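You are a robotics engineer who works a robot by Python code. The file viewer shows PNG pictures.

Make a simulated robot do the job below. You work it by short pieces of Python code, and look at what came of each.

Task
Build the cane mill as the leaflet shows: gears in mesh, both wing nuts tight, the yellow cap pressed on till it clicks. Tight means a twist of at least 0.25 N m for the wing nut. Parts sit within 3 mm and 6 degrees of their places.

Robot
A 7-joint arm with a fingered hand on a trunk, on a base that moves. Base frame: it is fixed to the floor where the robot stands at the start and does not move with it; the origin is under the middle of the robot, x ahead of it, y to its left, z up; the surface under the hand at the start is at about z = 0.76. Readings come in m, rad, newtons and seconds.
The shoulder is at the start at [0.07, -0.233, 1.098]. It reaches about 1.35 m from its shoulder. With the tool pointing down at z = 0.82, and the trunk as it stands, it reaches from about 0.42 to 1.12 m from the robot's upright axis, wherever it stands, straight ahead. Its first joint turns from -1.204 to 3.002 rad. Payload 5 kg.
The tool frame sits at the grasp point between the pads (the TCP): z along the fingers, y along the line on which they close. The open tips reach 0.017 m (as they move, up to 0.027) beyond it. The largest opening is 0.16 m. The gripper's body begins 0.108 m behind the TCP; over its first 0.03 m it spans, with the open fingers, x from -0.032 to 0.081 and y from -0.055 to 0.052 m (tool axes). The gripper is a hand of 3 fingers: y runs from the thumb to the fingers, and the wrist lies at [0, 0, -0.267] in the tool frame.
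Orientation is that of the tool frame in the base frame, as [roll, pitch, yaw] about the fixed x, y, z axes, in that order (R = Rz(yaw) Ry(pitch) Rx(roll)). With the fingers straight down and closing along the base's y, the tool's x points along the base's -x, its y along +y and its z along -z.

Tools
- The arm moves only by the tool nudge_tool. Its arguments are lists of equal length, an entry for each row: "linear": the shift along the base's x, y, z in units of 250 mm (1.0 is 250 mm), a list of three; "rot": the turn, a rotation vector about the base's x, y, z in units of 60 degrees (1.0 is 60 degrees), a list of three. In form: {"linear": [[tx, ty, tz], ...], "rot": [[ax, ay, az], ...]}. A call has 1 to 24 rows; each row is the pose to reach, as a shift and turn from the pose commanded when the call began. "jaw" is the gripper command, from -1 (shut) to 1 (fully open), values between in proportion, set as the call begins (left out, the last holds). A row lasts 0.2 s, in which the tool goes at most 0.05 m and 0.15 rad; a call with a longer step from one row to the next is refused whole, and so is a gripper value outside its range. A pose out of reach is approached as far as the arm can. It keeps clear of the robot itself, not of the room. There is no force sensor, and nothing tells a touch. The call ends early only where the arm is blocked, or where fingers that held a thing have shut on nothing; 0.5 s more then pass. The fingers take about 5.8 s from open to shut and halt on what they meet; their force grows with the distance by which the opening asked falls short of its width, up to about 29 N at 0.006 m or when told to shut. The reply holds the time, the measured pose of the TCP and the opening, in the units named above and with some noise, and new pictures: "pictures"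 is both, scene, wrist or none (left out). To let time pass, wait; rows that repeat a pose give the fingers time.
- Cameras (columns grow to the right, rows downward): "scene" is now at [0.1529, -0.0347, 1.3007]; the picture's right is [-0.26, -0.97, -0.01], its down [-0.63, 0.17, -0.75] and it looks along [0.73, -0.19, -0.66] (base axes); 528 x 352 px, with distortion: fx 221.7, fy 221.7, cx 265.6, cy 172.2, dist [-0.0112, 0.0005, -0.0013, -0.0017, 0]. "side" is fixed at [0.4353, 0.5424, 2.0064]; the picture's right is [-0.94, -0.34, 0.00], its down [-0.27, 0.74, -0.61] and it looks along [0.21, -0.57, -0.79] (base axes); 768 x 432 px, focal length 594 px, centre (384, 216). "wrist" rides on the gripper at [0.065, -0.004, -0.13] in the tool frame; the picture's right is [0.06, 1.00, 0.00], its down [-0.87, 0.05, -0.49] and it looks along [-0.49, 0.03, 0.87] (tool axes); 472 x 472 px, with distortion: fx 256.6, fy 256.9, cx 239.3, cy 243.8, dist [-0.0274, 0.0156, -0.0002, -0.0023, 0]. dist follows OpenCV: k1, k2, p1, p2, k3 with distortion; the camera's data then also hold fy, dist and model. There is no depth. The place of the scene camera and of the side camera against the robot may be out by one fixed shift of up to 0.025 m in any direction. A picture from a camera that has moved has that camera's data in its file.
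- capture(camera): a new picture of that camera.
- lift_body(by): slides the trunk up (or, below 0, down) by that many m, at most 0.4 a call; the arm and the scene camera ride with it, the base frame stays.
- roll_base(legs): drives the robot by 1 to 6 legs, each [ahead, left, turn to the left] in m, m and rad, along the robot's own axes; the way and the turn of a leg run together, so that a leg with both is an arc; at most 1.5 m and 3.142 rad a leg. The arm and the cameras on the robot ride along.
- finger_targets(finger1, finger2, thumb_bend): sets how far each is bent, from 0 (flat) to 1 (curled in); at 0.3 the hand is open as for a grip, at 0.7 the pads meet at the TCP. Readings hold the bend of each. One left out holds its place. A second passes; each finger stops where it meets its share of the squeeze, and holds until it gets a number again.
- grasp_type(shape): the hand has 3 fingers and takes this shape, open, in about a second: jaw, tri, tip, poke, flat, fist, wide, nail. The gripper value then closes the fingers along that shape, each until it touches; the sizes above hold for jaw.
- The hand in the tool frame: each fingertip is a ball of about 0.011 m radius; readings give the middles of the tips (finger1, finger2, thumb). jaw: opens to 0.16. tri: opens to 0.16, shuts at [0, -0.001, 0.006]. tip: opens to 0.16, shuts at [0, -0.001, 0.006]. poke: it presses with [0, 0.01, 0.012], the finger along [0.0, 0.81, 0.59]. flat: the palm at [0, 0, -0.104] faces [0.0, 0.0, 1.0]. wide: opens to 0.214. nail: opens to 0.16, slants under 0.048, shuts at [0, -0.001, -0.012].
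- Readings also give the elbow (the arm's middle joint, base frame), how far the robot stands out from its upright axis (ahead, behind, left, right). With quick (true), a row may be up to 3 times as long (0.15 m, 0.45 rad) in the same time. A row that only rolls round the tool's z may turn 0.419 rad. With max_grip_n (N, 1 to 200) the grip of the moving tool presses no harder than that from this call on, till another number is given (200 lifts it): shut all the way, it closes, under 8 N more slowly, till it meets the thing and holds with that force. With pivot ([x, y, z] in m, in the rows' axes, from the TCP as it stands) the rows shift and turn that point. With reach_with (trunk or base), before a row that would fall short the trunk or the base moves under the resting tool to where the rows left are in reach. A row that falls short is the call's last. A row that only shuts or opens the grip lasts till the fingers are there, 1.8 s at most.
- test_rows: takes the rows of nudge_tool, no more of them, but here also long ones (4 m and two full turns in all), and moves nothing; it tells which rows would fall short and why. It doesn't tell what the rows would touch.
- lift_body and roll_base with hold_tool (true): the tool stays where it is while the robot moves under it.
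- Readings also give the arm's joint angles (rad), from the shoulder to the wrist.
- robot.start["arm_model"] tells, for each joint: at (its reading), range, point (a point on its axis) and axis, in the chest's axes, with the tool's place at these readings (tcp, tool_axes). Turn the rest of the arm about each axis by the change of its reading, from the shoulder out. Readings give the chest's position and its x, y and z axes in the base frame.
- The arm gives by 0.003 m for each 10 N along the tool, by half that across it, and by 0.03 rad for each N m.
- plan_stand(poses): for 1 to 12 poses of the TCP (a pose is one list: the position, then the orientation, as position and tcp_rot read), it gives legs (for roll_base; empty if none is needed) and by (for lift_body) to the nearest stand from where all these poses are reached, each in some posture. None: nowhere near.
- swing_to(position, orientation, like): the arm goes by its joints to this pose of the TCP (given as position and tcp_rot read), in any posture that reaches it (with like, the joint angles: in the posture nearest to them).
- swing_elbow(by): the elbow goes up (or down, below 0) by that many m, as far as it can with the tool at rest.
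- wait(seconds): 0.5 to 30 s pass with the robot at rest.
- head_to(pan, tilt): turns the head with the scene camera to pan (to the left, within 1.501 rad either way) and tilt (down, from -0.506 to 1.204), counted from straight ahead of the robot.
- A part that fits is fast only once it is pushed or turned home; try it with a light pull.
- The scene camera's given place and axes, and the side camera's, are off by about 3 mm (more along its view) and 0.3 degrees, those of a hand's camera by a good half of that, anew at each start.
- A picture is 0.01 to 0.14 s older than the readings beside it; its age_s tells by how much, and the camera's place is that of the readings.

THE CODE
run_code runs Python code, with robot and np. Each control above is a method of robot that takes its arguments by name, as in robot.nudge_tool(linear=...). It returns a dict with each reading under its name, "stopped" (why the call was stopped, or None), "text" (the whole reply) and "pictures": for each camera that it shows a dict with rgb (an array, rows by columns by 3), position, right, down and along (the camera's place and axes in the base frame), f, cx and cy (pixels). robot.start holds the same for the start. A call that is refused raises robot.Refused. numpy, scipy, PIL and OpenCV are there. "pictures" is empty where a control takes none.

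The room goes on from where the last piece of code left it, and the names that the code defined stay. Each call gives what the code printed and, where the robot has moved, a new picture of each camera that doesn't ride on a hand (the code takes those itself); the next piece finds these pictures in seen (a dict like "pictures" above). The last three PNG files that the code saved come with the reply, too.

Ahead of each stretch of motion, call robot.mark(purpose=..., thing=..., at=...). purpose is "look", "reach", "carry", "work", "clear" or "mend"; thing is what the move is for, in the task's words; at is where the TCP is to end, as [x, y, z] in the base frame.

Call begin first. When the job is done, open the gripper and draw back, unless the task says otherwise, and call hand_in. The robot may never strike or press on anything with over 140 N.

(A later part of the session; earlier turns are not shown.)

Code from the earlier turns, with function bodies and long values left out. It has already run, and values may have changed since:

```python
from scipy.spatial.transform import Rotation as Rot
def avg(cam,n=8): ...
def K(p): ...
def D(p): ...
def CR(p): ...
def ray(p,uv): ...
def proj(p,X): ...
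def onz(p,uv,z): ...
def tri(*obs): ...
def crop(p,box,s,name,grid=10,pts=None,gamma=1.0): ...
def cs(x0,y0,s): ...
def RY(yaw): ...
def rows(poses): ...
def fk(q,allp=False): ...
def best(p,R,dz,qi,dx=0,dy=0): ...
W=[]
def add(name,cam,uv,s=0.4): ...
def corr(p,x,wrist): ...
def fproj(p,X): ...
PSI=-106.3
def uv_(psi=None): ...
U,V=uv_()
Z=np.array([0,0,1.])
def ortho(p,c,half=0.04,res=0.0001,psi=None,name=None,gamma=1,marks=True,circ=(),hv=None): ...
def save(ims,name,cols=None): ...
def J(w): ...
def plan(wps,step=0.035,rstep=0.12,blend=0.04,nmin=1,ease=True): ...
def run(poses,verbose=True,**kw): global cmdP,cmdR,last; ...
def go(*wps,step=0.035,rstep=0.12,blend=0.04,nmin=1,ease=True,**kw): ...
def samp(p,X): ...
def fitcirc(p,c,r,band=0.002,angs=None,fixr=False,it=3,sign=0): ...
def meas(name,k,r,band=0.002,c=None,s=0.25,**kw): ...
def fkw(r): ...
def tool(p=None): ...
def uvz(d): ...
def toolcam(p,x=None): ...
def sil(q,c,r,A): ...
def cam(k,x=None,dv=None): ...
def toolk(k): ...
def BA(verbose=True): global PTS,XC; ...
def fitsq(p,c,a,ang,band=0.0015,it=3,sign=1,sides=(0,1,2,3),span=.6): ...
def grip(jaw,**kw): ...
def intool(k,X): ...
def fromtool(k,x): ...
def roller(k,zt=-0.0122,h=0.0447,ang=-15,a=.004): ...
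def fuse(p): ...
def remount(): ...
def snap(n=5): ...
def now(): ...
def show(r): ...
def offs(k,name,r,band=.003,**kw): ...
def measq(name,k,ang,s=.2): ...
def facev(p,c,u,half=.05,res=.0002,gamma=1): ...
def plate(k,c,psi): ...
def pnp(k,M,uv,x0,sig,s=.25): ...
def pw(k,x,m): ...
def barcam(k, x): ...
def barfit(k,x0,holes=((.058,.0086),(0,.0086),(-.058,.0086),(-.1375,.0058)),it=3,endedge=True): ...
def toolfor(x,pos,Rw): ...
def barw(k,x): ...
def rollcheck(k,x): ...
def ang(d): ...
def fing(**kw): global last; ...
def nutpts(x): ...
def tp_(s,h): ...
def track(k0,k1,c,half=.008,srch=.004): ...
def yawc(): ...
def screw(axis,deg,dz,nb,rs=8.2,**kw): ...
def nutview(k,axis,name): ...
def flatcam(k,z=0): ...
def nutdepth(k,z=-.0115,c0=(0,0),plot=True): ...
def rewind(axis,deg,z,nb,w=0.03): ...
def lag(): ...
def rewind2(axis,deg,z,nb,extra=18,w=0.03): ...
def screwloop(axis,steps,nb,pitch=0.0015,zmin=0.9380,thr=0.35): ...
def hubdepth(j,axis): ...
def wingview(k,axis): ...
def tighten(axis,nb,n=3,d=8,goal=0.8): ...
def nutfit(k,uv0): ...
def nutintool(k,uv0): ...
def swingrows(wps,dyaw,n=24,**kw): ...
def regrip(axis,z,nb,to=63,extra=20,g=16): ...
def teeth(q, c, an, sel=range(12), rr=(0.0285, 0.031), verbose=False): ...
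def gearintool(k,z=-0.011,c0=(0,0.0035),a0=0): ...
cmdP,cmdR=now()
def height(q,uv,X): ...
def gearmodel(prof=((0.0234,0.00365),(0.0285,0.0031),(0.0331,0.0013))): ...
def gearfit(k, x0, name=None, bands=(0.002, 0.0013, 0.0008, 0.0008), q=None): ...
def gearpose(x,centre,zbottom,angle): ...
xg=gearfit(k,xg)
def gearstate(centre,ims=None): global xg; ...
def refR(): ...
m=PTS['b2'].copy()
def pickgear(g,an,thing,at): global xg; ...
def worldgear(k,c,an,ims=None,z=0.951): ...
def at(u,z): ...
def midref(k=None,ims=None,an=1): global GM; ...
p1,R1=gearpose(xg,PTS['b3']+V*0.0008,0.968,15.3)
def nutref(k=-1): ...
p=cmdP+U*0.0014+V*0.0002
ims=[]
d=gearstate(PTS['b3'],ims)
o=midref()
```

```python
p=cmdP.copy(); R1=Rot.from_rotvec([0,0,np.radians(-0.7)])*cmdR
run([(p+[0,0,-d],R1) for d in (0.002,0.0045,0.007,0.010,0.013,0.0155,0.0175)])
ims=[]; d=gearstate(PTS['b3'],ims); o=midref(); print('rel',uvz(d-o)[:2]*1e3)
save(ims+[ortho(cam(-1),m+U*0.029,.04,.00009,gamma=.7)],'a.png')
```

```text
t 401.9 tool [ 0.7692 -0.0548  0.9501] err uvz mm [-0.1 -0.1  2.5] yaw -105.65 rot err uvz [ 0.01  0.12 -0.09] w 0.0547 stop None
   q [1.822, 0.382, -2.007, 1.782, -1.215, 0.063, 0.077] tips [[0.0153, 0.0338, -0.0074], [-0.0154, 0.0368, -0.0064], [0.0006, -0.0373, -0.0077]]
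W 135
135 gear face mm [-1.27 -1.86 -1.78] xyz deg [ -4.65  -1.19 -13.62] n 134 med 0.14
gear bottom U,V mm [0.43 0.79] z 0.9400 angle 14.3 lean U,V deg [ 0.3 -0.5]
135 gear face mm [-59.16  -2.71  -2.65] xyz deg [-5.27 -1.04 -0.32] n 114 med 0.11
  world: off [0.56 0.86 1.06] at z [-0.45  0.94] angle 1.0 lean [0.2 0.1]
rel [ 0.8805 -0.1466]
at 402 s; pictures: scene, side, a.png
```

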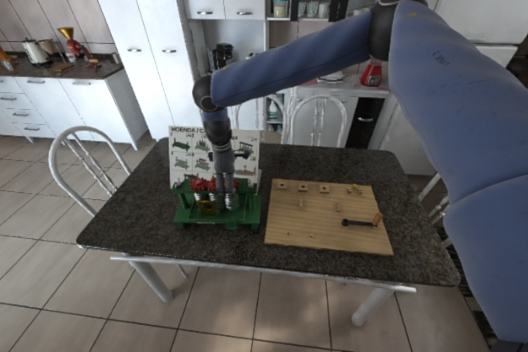

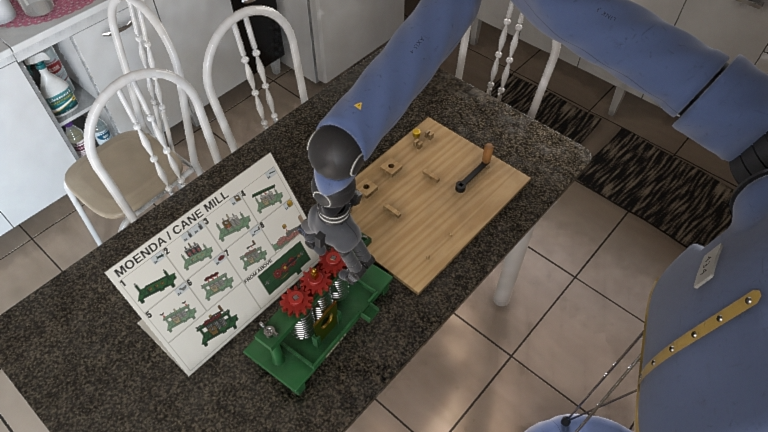

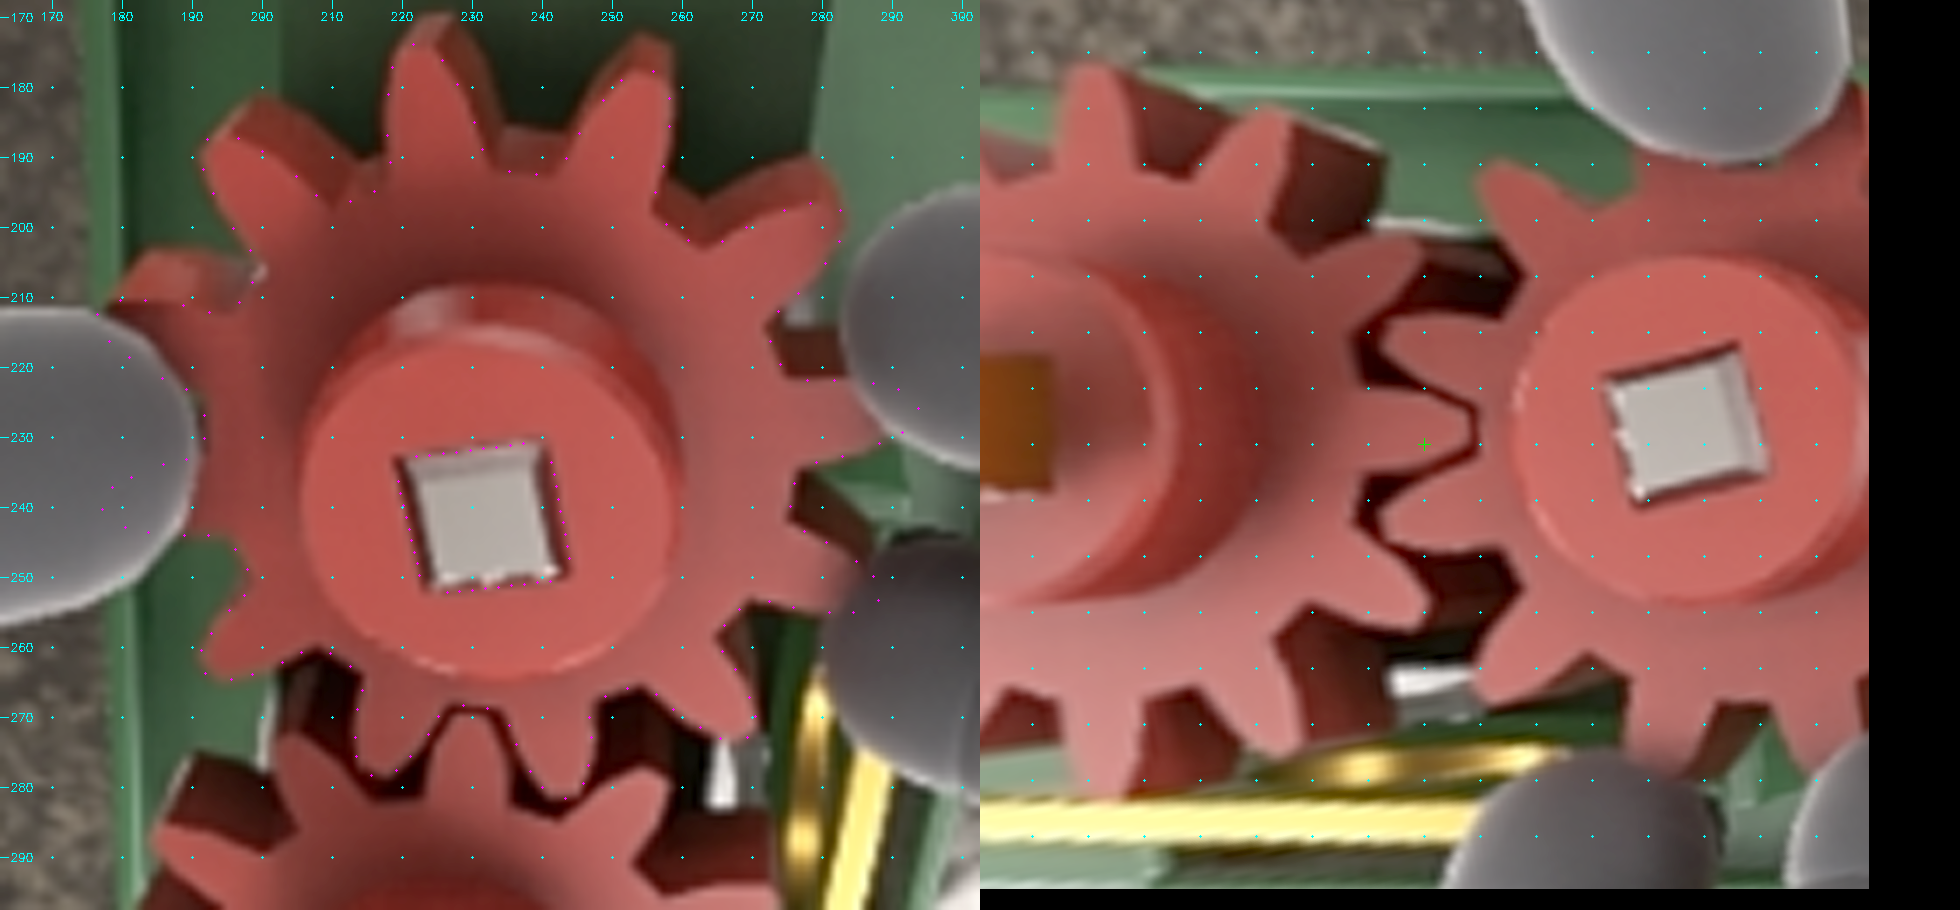

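```python
robot.mark(purpose='clear',thing='right gear',at=[0.769,-0.055,0.997])
p=cmdP.copy(); run([(p+[0,0,d],cmdR) for d in (.003,.007,.012,.020,.033,.044,.050)],jaw=J(0.067))
snap(6); kA=len(W)-1; q=cam(kA)
a=ortho(q,m+U*0.03,.125,.00013,gamma=.7,hv=.045); midref()
CH=np.array([0.5990,-0.4848,0.790]); HD=np.array([0.5563,-0.5911,0.8495]); e=(HD-CH)*[1,1,0]; print(np.linalg.norm(e)); e/=np.linalg.norm(e); ycr=np.degrees(np.arctan2(e[1],e[0])); print(ycr)
g=CH+e*0.043
robot.mark(purpose='reach',thing='crank',at=[g[0],g[1],0.774])
ps=plan([(PTS['b2']*[1,1,0]+U*0.19-V*0.01+[0,0,1.01],RY(PSI)),((g[0]+.01,g[1]+.025,0.905),RY(ycr)),((g[0],g[1],0.825),None)],step=0.045,blend=0.07); print(len(ps),robot.test_rows(**rows(ps))['text'].split('\n')[0])
run(ps,jaw=J(0.028))
snap(6); k=len(W)-1; q=cam(k)
save([a],'a.png'); save([crop(W[k],(170,50,310,300),6,None,gamma=.6,grid=10,pts=fproj(q,[CH,HD]))],'b.png')
```

```text
t 403.7 tool [ 0.77   -0.0537  0.9981] err uvz mm [-1.4  0.3  0.5] yaw -105.65 rot err uvz [ 0.03  0.11 -0.09] w 0.0669 stop None
   q [1.878, 0.387, -1.983, 1.794, -1.25, 0.119, 0.082] tips [[0.0146, 0.0441, 0.0031], [-0.015, 0.0447, 0.0034], [-0.0002, -0.0455, 0.0006]]
W 136
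136 gear face mm [-58.26   2.26  45.26] xyz deg [-5.36 -0.9  -0.31] n 117 med 0.1
  world: off [0.94 0.72 0.9 ] at z [0.33 0.77] angle 1.0 lean [0.  0.1]
0.1145555760318981
-111.88499866608456
15 every row is in reach
t 407.3 tool [ 0.5812 -0.5249  0.8262] err uvz mm [ 0.7 -1.7  1.2] yaw -111.67 rot err uvz [-0.18 -0.02  0.21] w 0.027 stop None
   q [1.709, 1.267, -2.108, 1.983, -1.183, -0.122, -0.513] tips [[0.015, 0.024, -0.0111], [-0.0151, 0.0251, -0.0107], [0.0002, -0.0258, -0.0126]]
W 137
at 407 s; pictures: scene, side, a.png, b.png
```

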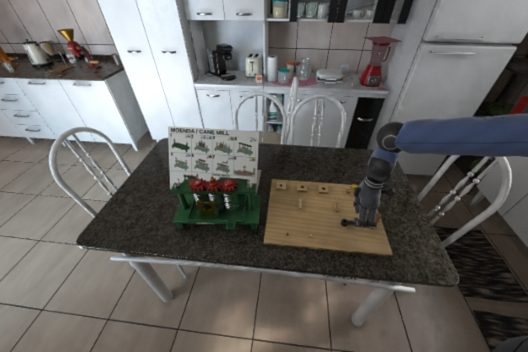

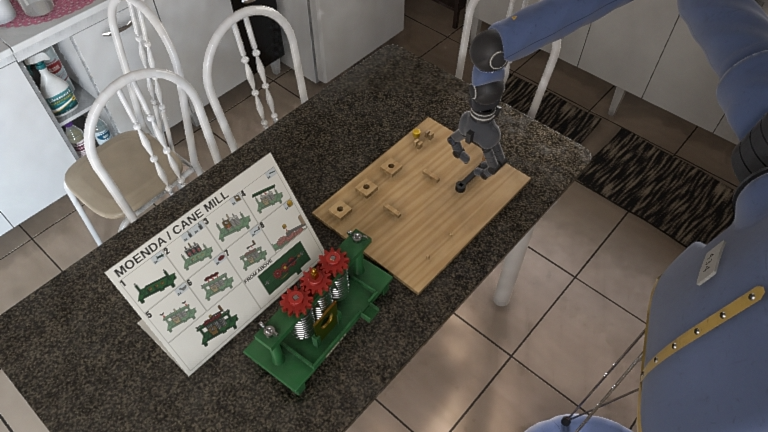

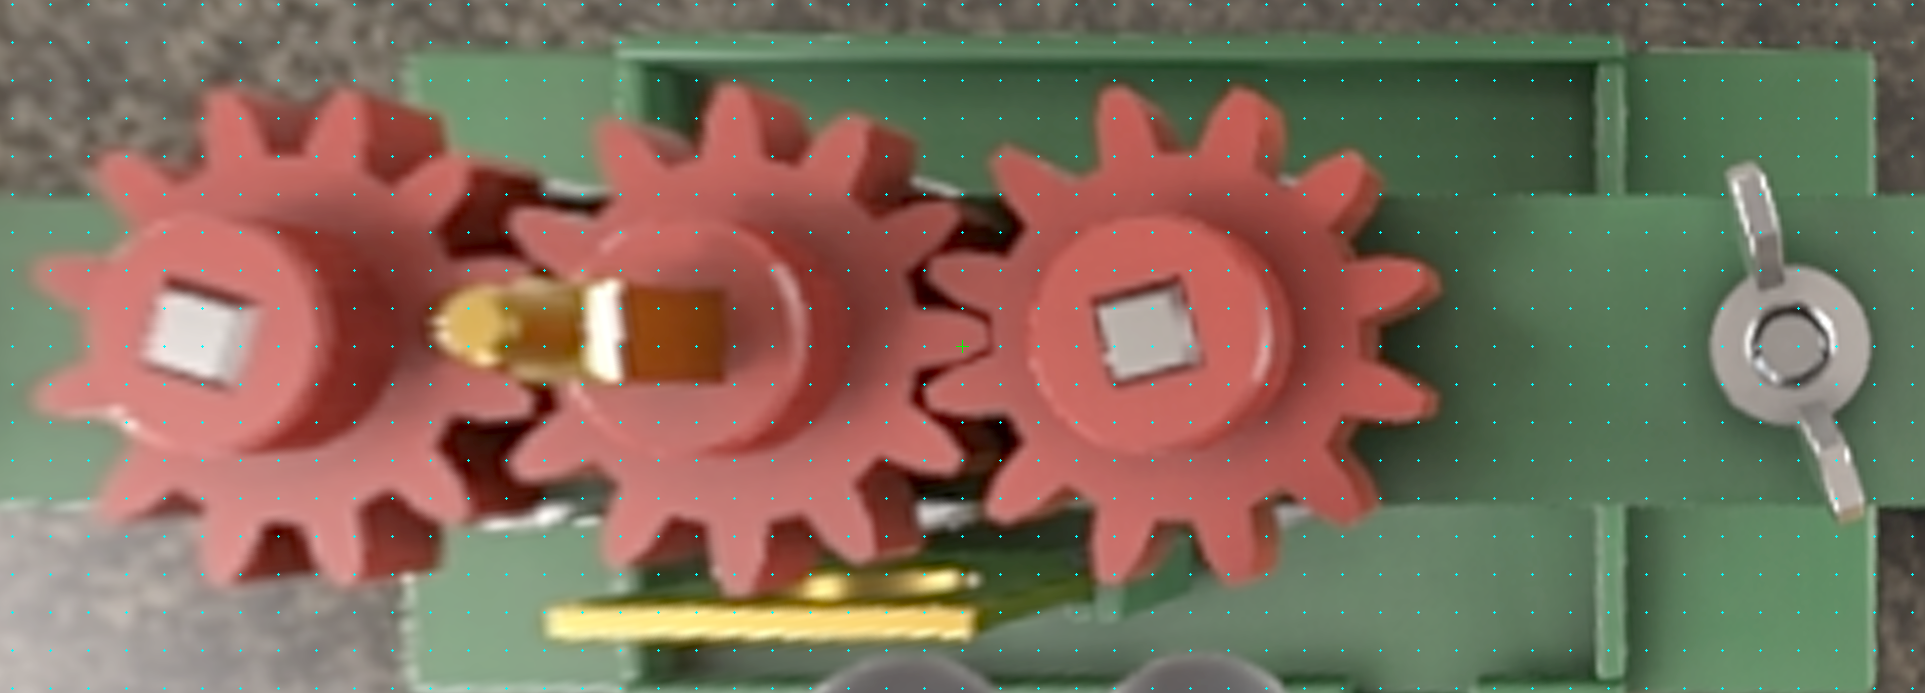

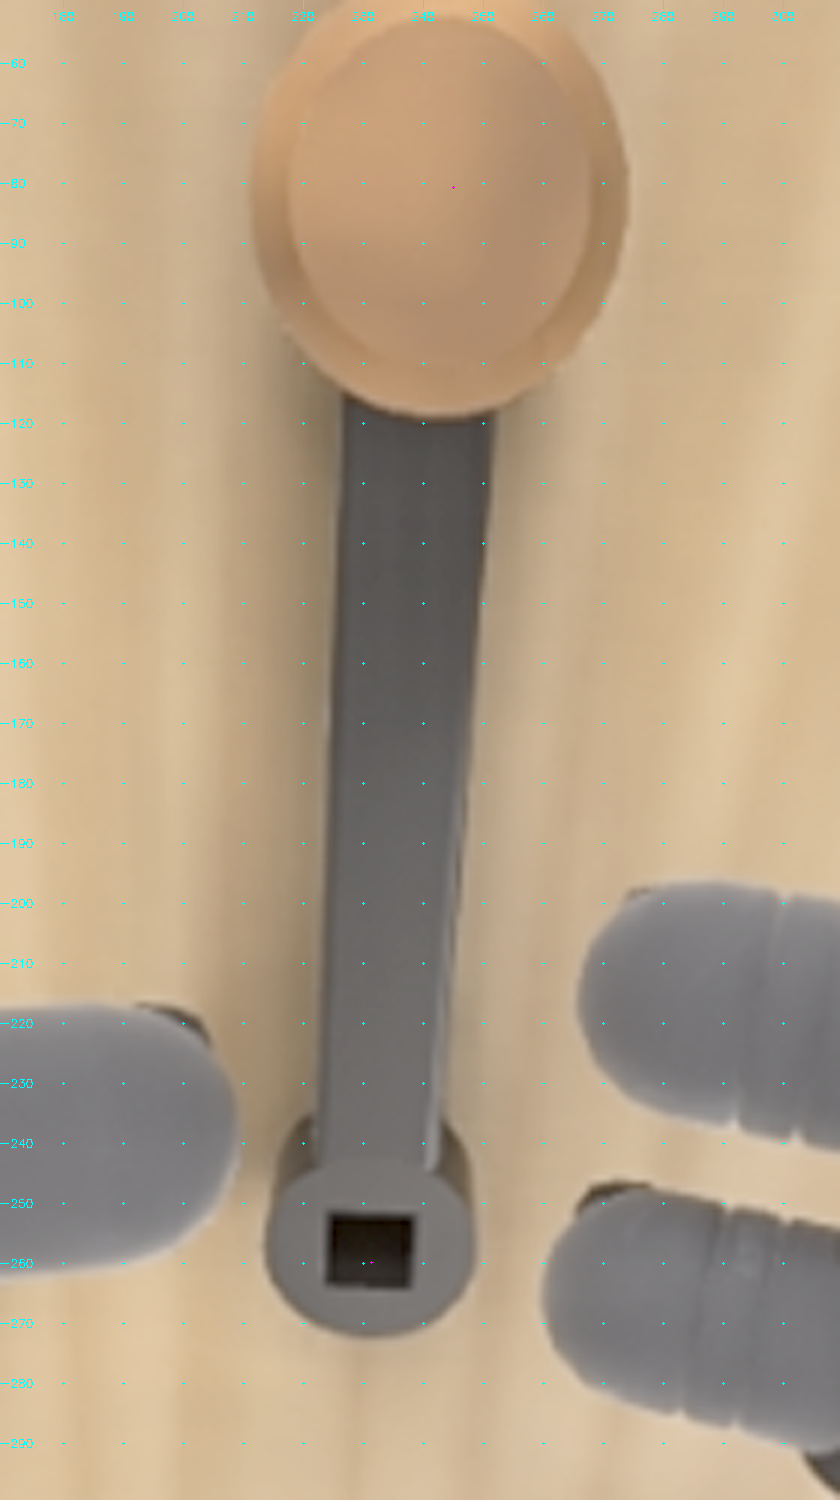

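```python
q=cam(137)
for z in (0.786,0.788,0.790):
    r_=fitsq(q,onz(q,(231.2,258),z),0.0058,-5.5,0.0015,sign=1); c,r,e_,n=fitcirc(q,r_[0],0.014,0.002,angs=range(50,300,5),sign=1); print(z,r_,c,r,e_)
hc,r,e_,n=fitcirc(q,onz(q,(242.5,82),.847),0.012,0.002,angs=range(60,300,5)); print(hc,r,e_,n)
q2=cam(128)
for j in (78,79,81,105,128): print(j,fproj(cam(j),[CH,CH+e*.06,CH+e*.114]).round(0).tolist())
save([crop(W[128],(300,30,420,210),7,None,gamma=.55,grid=10),crop(W[81],(150,190,310,290),7,None,gamma=.55,grid=10)],'a.png')
```

```text
0.786 (array([ 0.5996, -0.484 ,  0.786 ]), np.float64(0.005887952631830198), np.float64(-3.844293042479033), np.float64(0.05264040978902266)) [ 0.5994 -0.4841  0.786 ] 0.014120611050469495 0.07158830253919166
0.788 (array([ 0.5991, -0.4852,  0.788 ]), np.float64(0.005818466483525939), np.float64(-3.885856056040496), np.float64(0.05126870179252832)) [ 0.599  -0.4853  0.788 ] 0.013952046875553206 0.07119182288147993
0.79 (array([ 0.5987, -0.4864,  0.79  ]), np.float64(0.005748543123159752), np.float64(-3.95621381779066), np.float64(0.050792936180721074)) [ 0.5985 -0.4865  0.79  ] 0.013789122987572032 0.07125468306924937
[ 0.5573 -0.5905  0.847 ] 0.011538612689228877 0.06296845368182913 48
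78 [[295.0, 275.0], [240.0, 253.0], [184.0, 230.0]]
79 [[316.0, 357.0], [241.0, 325.0], [160.0, 290.0]]
81 [[291.0, 278.0], [240.0, 251.0], [187.0, 224.0]]
105 [[400.0, 63.0], [516.0, -143.0], [1071.0, -1054.0]]
128 [[388.0, 240.0], [370.0, 160.0], [346.0, 60.0]]
at 407 s; pictures: none, as the robot has not moved
```

```python
CH=np.array([0.5991,-0.4852,0.788]); e=np.array([0.5573,-0.5905,0.788])-CH; print(np.linalg.norm(e)); e/=np.linalg.norm(e); ycr=np.degrees(np.arctan2(e[1],e[0])); print(ycr,ycr-PSI); nrm=np.cross(Z,e)
for uv in [(226.3,120),(251.7,120),(222.3,235),(243,235)]: X=onz(cam(137),uv,.787); print((X-CH)@e,(X-CH)@nrm)
pts=np.array([CH+e*s+nrm*w-[0,0,h] for s in np.linspace(.02,.12,11) for w in (.008,) for h in (0,.008,.018)]+[CH+e*s-nrm*.008 for s in np.linspace(.02,.12,11)])
pts2=np.array([CH+e*s+nrm*w-[0,0,h] for s in np.linspace(.02,.12,11) for w in (-.008,) for h in (0,.008,.018)]+[CH+e*s+nrm*.008 for s in np.linspace(.02,.12,11)])
save([crop(W[128],(300,30,420,210),6,None,gamma=.55,grid=10,pts=fproj(cam(128),pts)),crop(W[79],(150,250,290,370),8,None,gamma=.55,grid=10,pts=fproj(cam(79),pts2))],'a.png')
```

```text
0.11329311541307352
-111.65115045167332 -5.35115045167332
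0.09700620343299635 0.007627370506959926
0.09801447574006611 -0.007558851591109338
0.019314170760941524 0.007554568769636691
0.020260926030642404 -0.0078237471148996
at 407 s; pictures: none, as the robot has not moved
```

```python
crop(W[128],(300,30,420,210),7,'a.png',gamma=.55,grid=10,pts=fproj(cam(128),pts)); crop(W[79],(150,250,330,380),9,'b.png',gamma=.55,grid=10,pts=fproj(cam(79),pts2)); pass
```

```text
at 407 s; pictures: a.png, b.png
```

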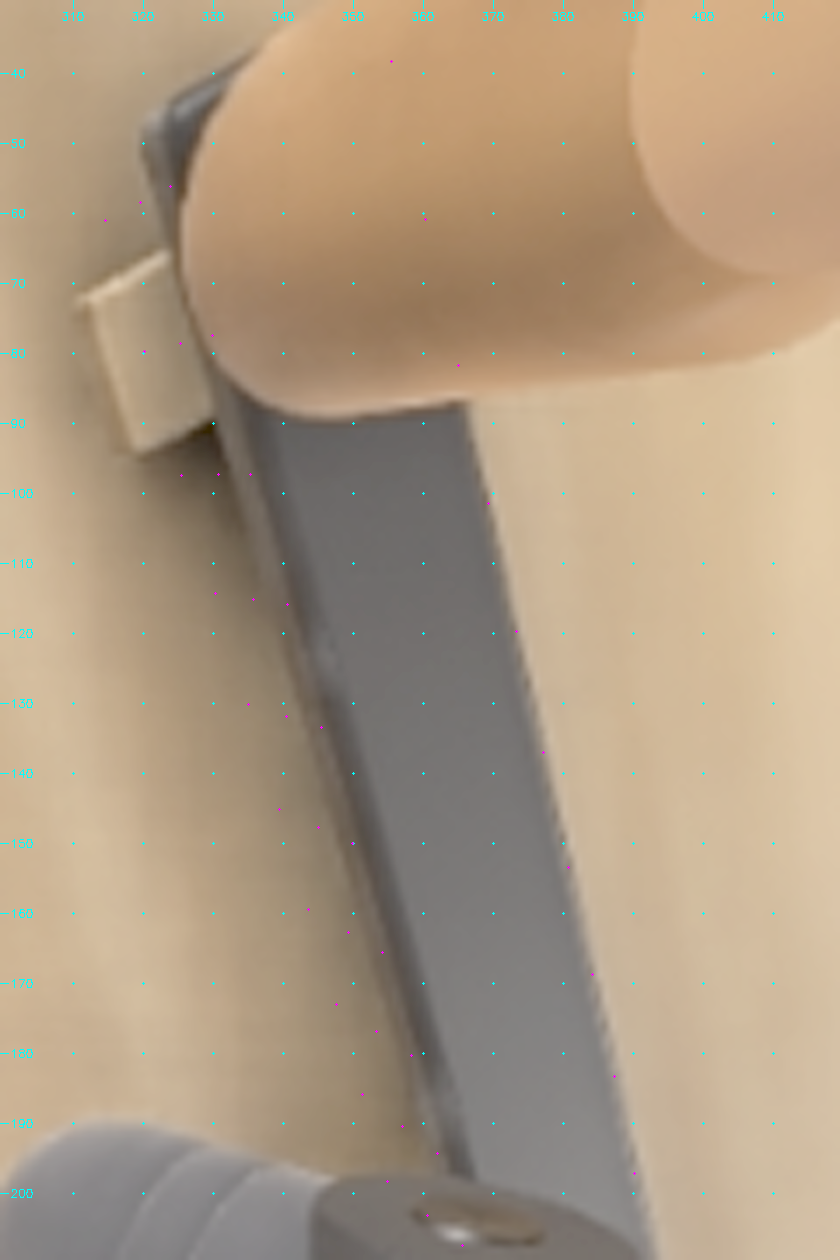

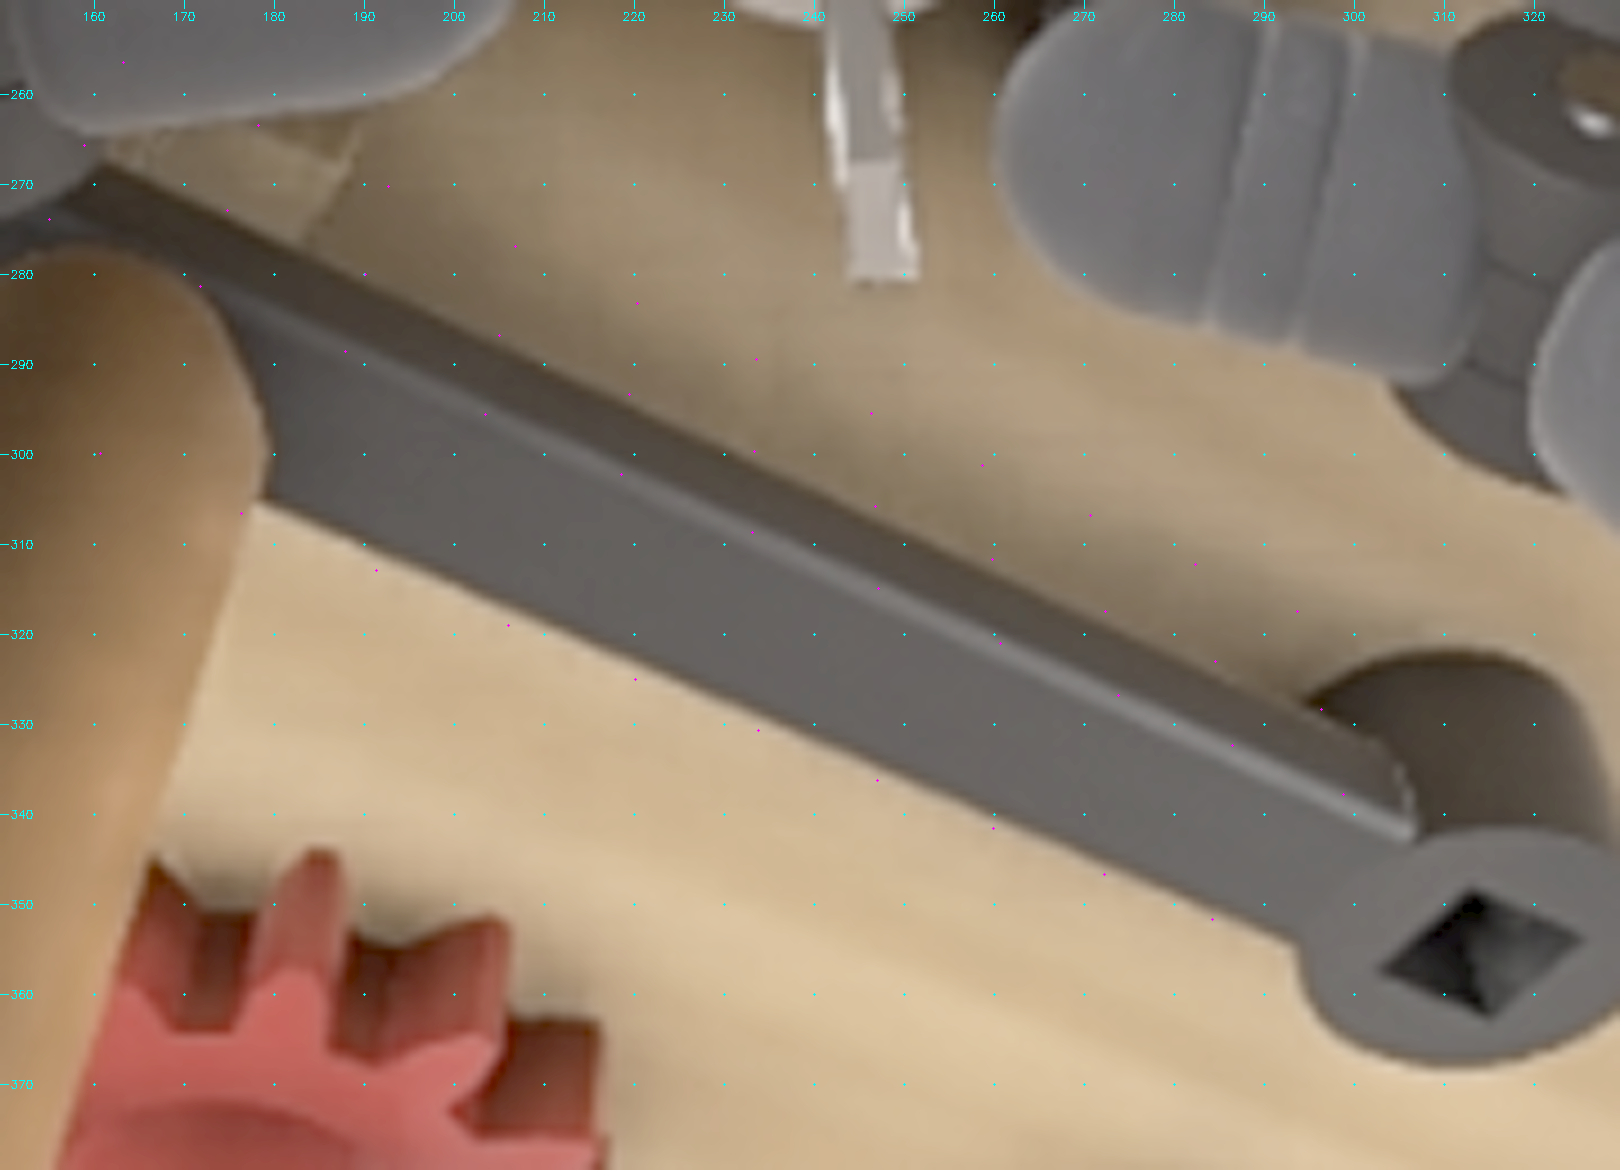

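```python
Rc=Rot.from_euler('xyz',np.radians([178,0,ycr])); pg=CH+e*0.045+nrm*(-0.0003); pg[2]=0.7745
go((pg+[0,0,.035],Rc),(pg,None),step=0.018,blend=0.01)
snap(5); k=len(W)-1; q=cam(k)
r_=fitsq(q,CH,0.0058,-5,0.002,sign=1); print(r_,intool(k,r_[0]))
crop(W[k],(130,0,350,340),4,'a.png',gamma=.6,grid=20,pts=fproj(q,[CH,r_[0]])); pass
```

```text
t 408.7 tool [ 0.5813 -0.5258  0.7753] err uvz mm [-0.8 -1.2  0.8] yaw -111.64 rot err uvz [-0.18 -0.08  0.01] w 0.027 stop None
   q [1.621, 1.229, -2.117, 1.911, -1.114, -0.12, -0.548] tips [[0.015, 0.024, -0.0111], [-0.0151, 0.0251, -0.0107], [0.0002, -0.0258, -0.0126]]
W 138
(array([ 0.6001, -0.4834,  0.788 ]), np.float64(0.0058233794953974115), np.float64(-5.018180337233267), np.float64(0.07307329221987839)) [-0.0463 -0.0014 -0.0128]
at 409 s; pictures: scene, side, a.png
```

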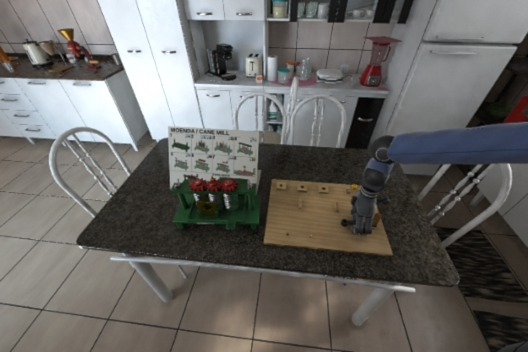

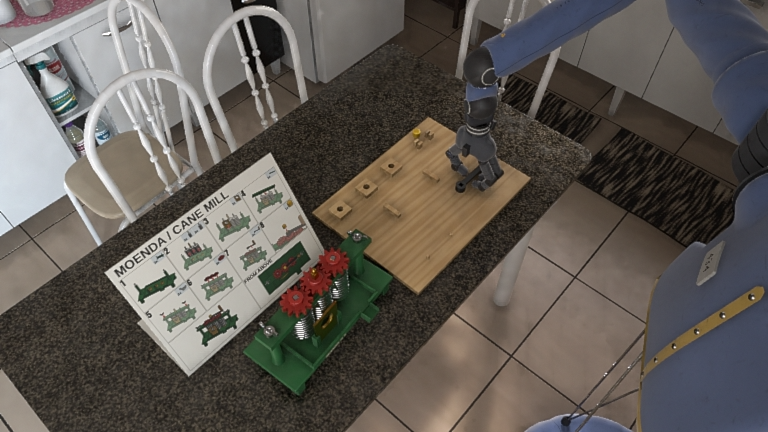

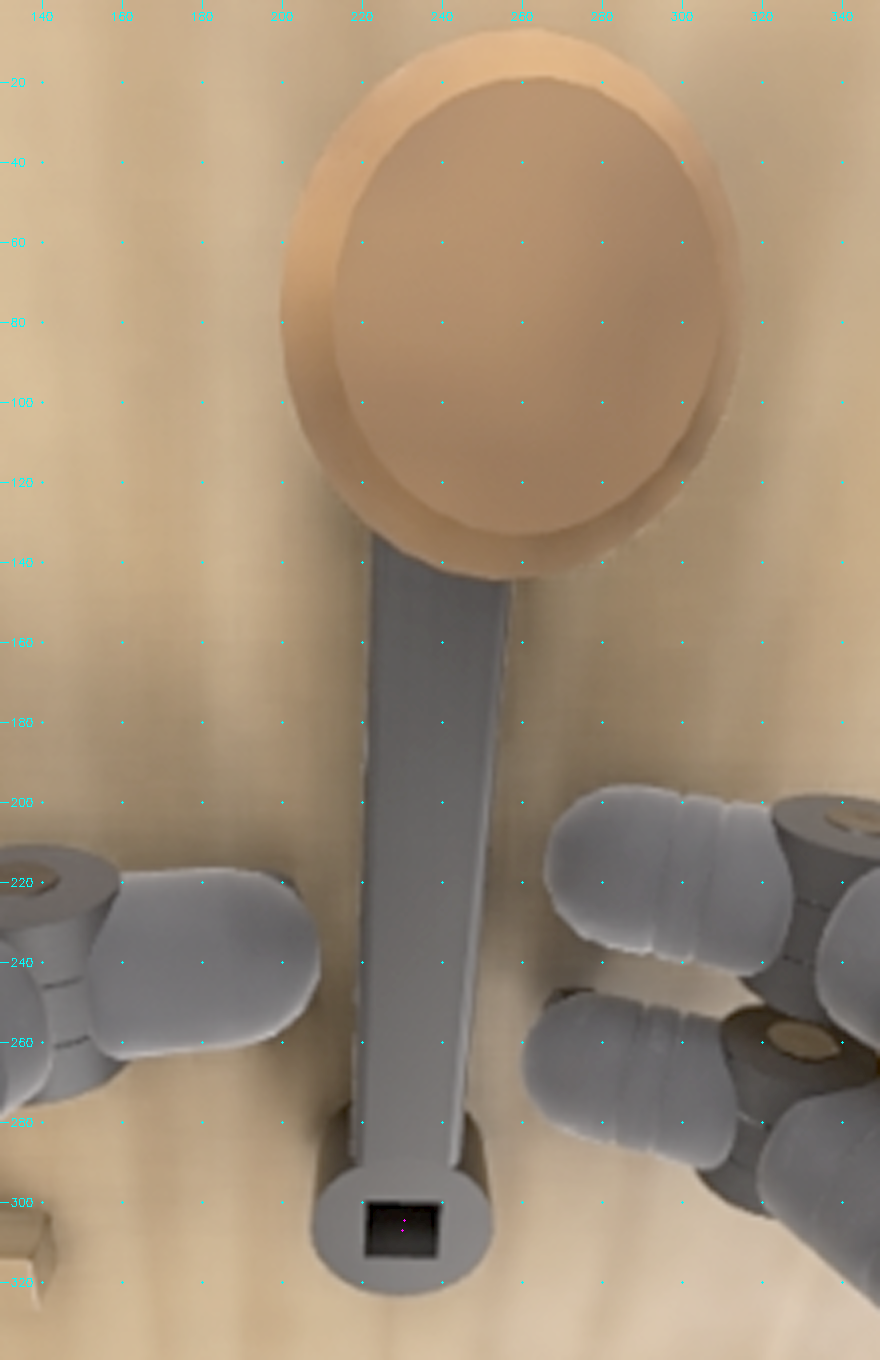

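```python
p=cmdP+Rc.apply([0,-0.0005,0]); p[2]=0.7715
go((p,None),step=0.004)
grip(-1,max_grip_n=22)
snap(8); k=len(W)-1; q=cam(k)
r_=fitsq(q,CH,0.0058,-5,0.0025,sign=1); print(r_,intool(k,r_[0]))
save([crop(W[j],(130,0,350,340),4,None,gamma=.6,grid=20) for j in (138,k)],'a.png')
```

```text
t 409.6 tool [ 0.5806 -0.5272  0.7727] err uvz mm [ 0.7 -1.9  1.2] yaw -111.66 rot err uvz [-0.16 -0.11 -0.  ] w 0.027 stop None
   q [1.653, 1.223, -2.159, 1.913, -1.098, -0.113, -0.545] tips [[0.015, 0.024, -0.0111], [-0.0151, 0.0251, -0.0107], [0.0002, -0.0258, -0.0126]]
t 410.9 tool [ 0.5807 -0.5266  0.7719] err uvz mm [ 0.1 -2.1  0.4] yaw -111.72 rot err uvz [-0.09 -0.04 -0.06] w 0.012 stop None
   q [1.653, 1.222, -2.159, 1.911, -1.098, -0.113, -0.545] tips [[0.0152, 0.0152, -0.0117], [-0.0147, 0.0158, -0.0131], [0.0, -0.0179, -0.0147]]
W 139
(array([ 0.6004, -0.4826,  0.788 ]), np.float64(0.00597594406248463), np.float64(-5.336267237307399), np.float64(0.07889563854865085)) [-0.0481 -0.0015 -0.0162]
at 411 s; pictures: scene, side, a.png
```

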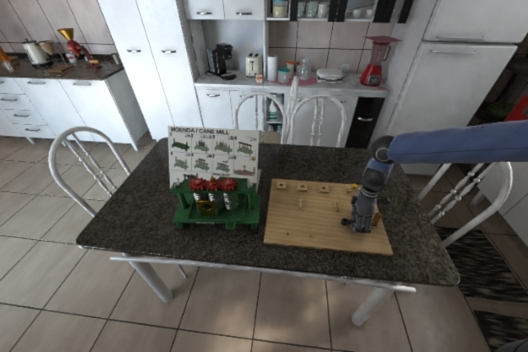

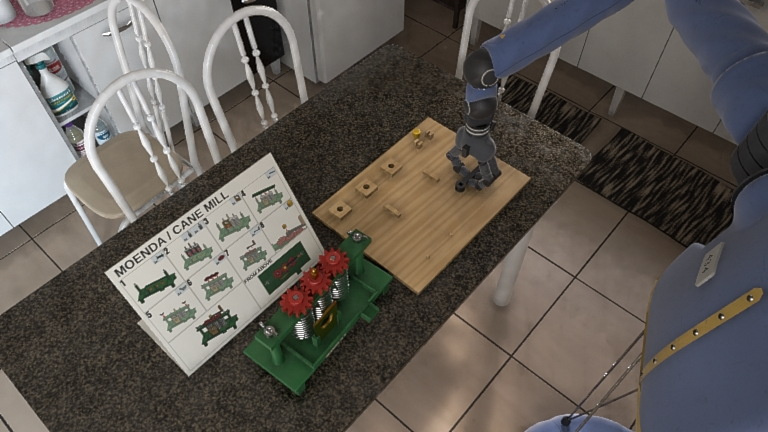

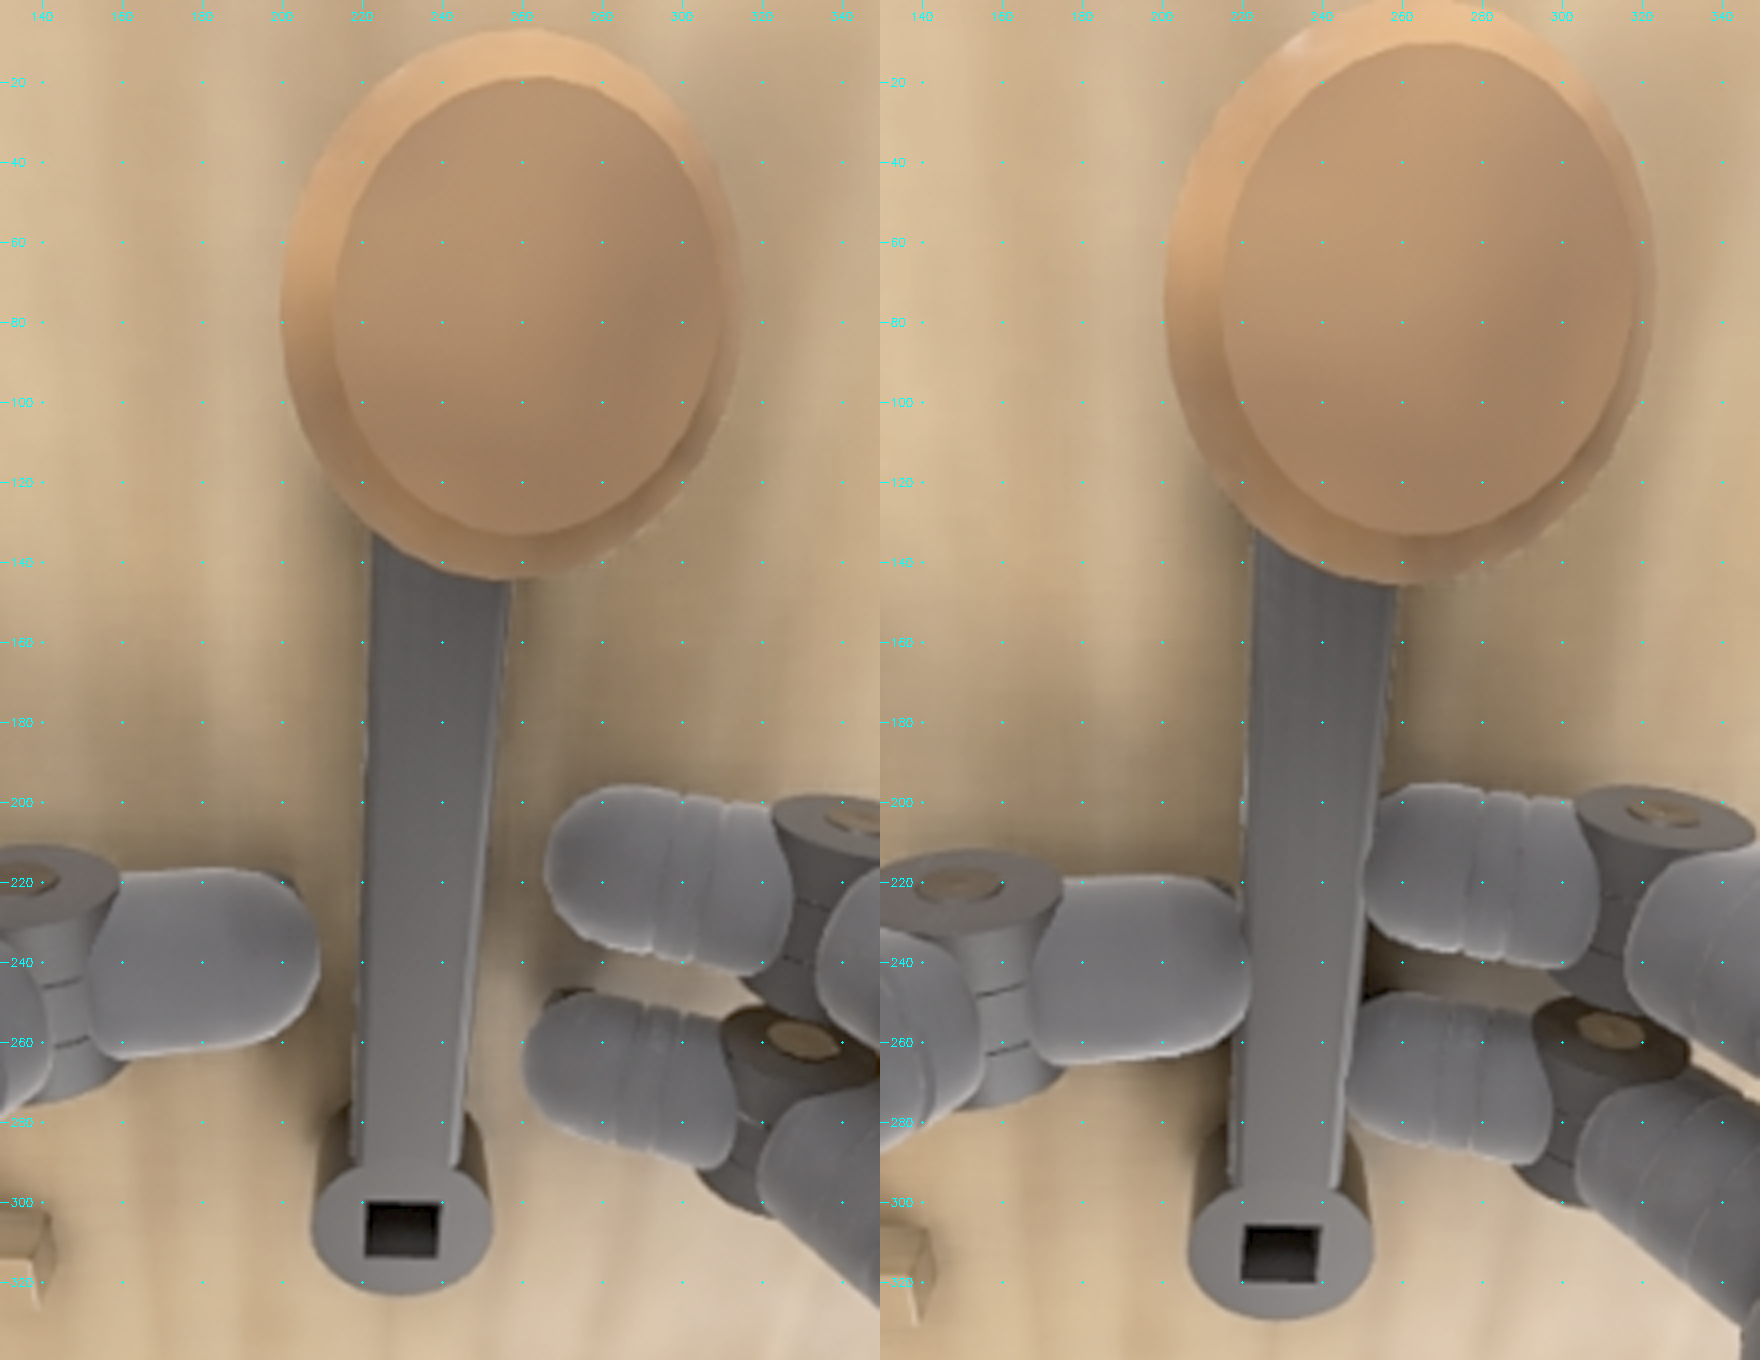

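```python
for j,uv in ((137,(242.5,82)),(138,(261,79))):
    q=cam(j); out=[]
    for z in (0.846,0.848,0.850):
        c,r,e_,n=fitcirc(q,onz(q,uv,z),0.0096,0.0011,it=4); out.append((z,c[:2].round(4),round(r*1e3,3),round(e_,2)))
    print(j,out)
    for z in (0.786,0.790):
        c,r,e_,n=fitcirc(q,onz(q,(231.2,258) if j==137 else (230,307),z),0.014,0.0015,angs=range(80,270,3),sign=1); print('   hub',z,c,round(r*1e3,3),round(e_,2),np.linalg.norm(c[:2]-out[1][1]))
robot.mark(purpose='carry',thing='crank',at=[0.7735,-0.043,0.963])
p=cmdP.copy(); run([(p+[0,0,d],cmdR) for d in (.003,.008,.016,.026,.037,.045)])
snap(8); k=len(W)-1
save([crop(W[j],(130,0,350,340),4,None,gamma=.6,grid=20) for j in (139,k)],'a.png')
```

```text
137 [(0.846, array([ 0.5571, -0.5909]), np.float64(9.237), np.float64(0.04)), (0.848, array([ 0.5572, -0.5908]), np.float64(9.069), np.float64(0.04)), (0.85, array([ 0.5572, -0.5907]), np.float64(8.902), np.float64(0.04))]
   hub 0.786 [ 0.5995 -0.4839  0.786 ] 14.013 0.05 0.11494231562448655
   hub 0.79 [ 0.5986 -0.4863  0.79  ] 13.681 0.05 0.11238213291557614
138 [(0.846, array([ 0.5576, -0.5897]), np.float64(9.576), np.float64(0.04)), (0.848, array([ 0.5579, -0.5897]), np.float64(9.256), np.float64(0.04)), (0.85, array([ 0.5582, -0.5897]), np.float64(8.934), np.float64(0.03))]
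   hub 0.786 [ 0.6007 -0.4814  0.786 ] 14.28 0.05 0.11642250597319072
   hub 0.79 [ 0.5995 -0.485   0.79  ] 13.803 0.05 0.11264132460163888
t 412.7 tool [ 0.5809 -0.5271  0.8171] err uvz mm [ 0.5 -1.7  0.6] yaw -111.70 rot err uvz [-0.09  0.04 -0.05] w 0.0105 stop None
   q [1.707, 1.253, -2.119, 1.953, -1.183, -0.089, -0.525] tips [[0.0152, 0.0152, -0.0117], [-0.0149, 0.015, -0.0123], [0.0, -0.0179, -0.0147]]
W 140
at 413 s; pictures: scene, side, a.png
```

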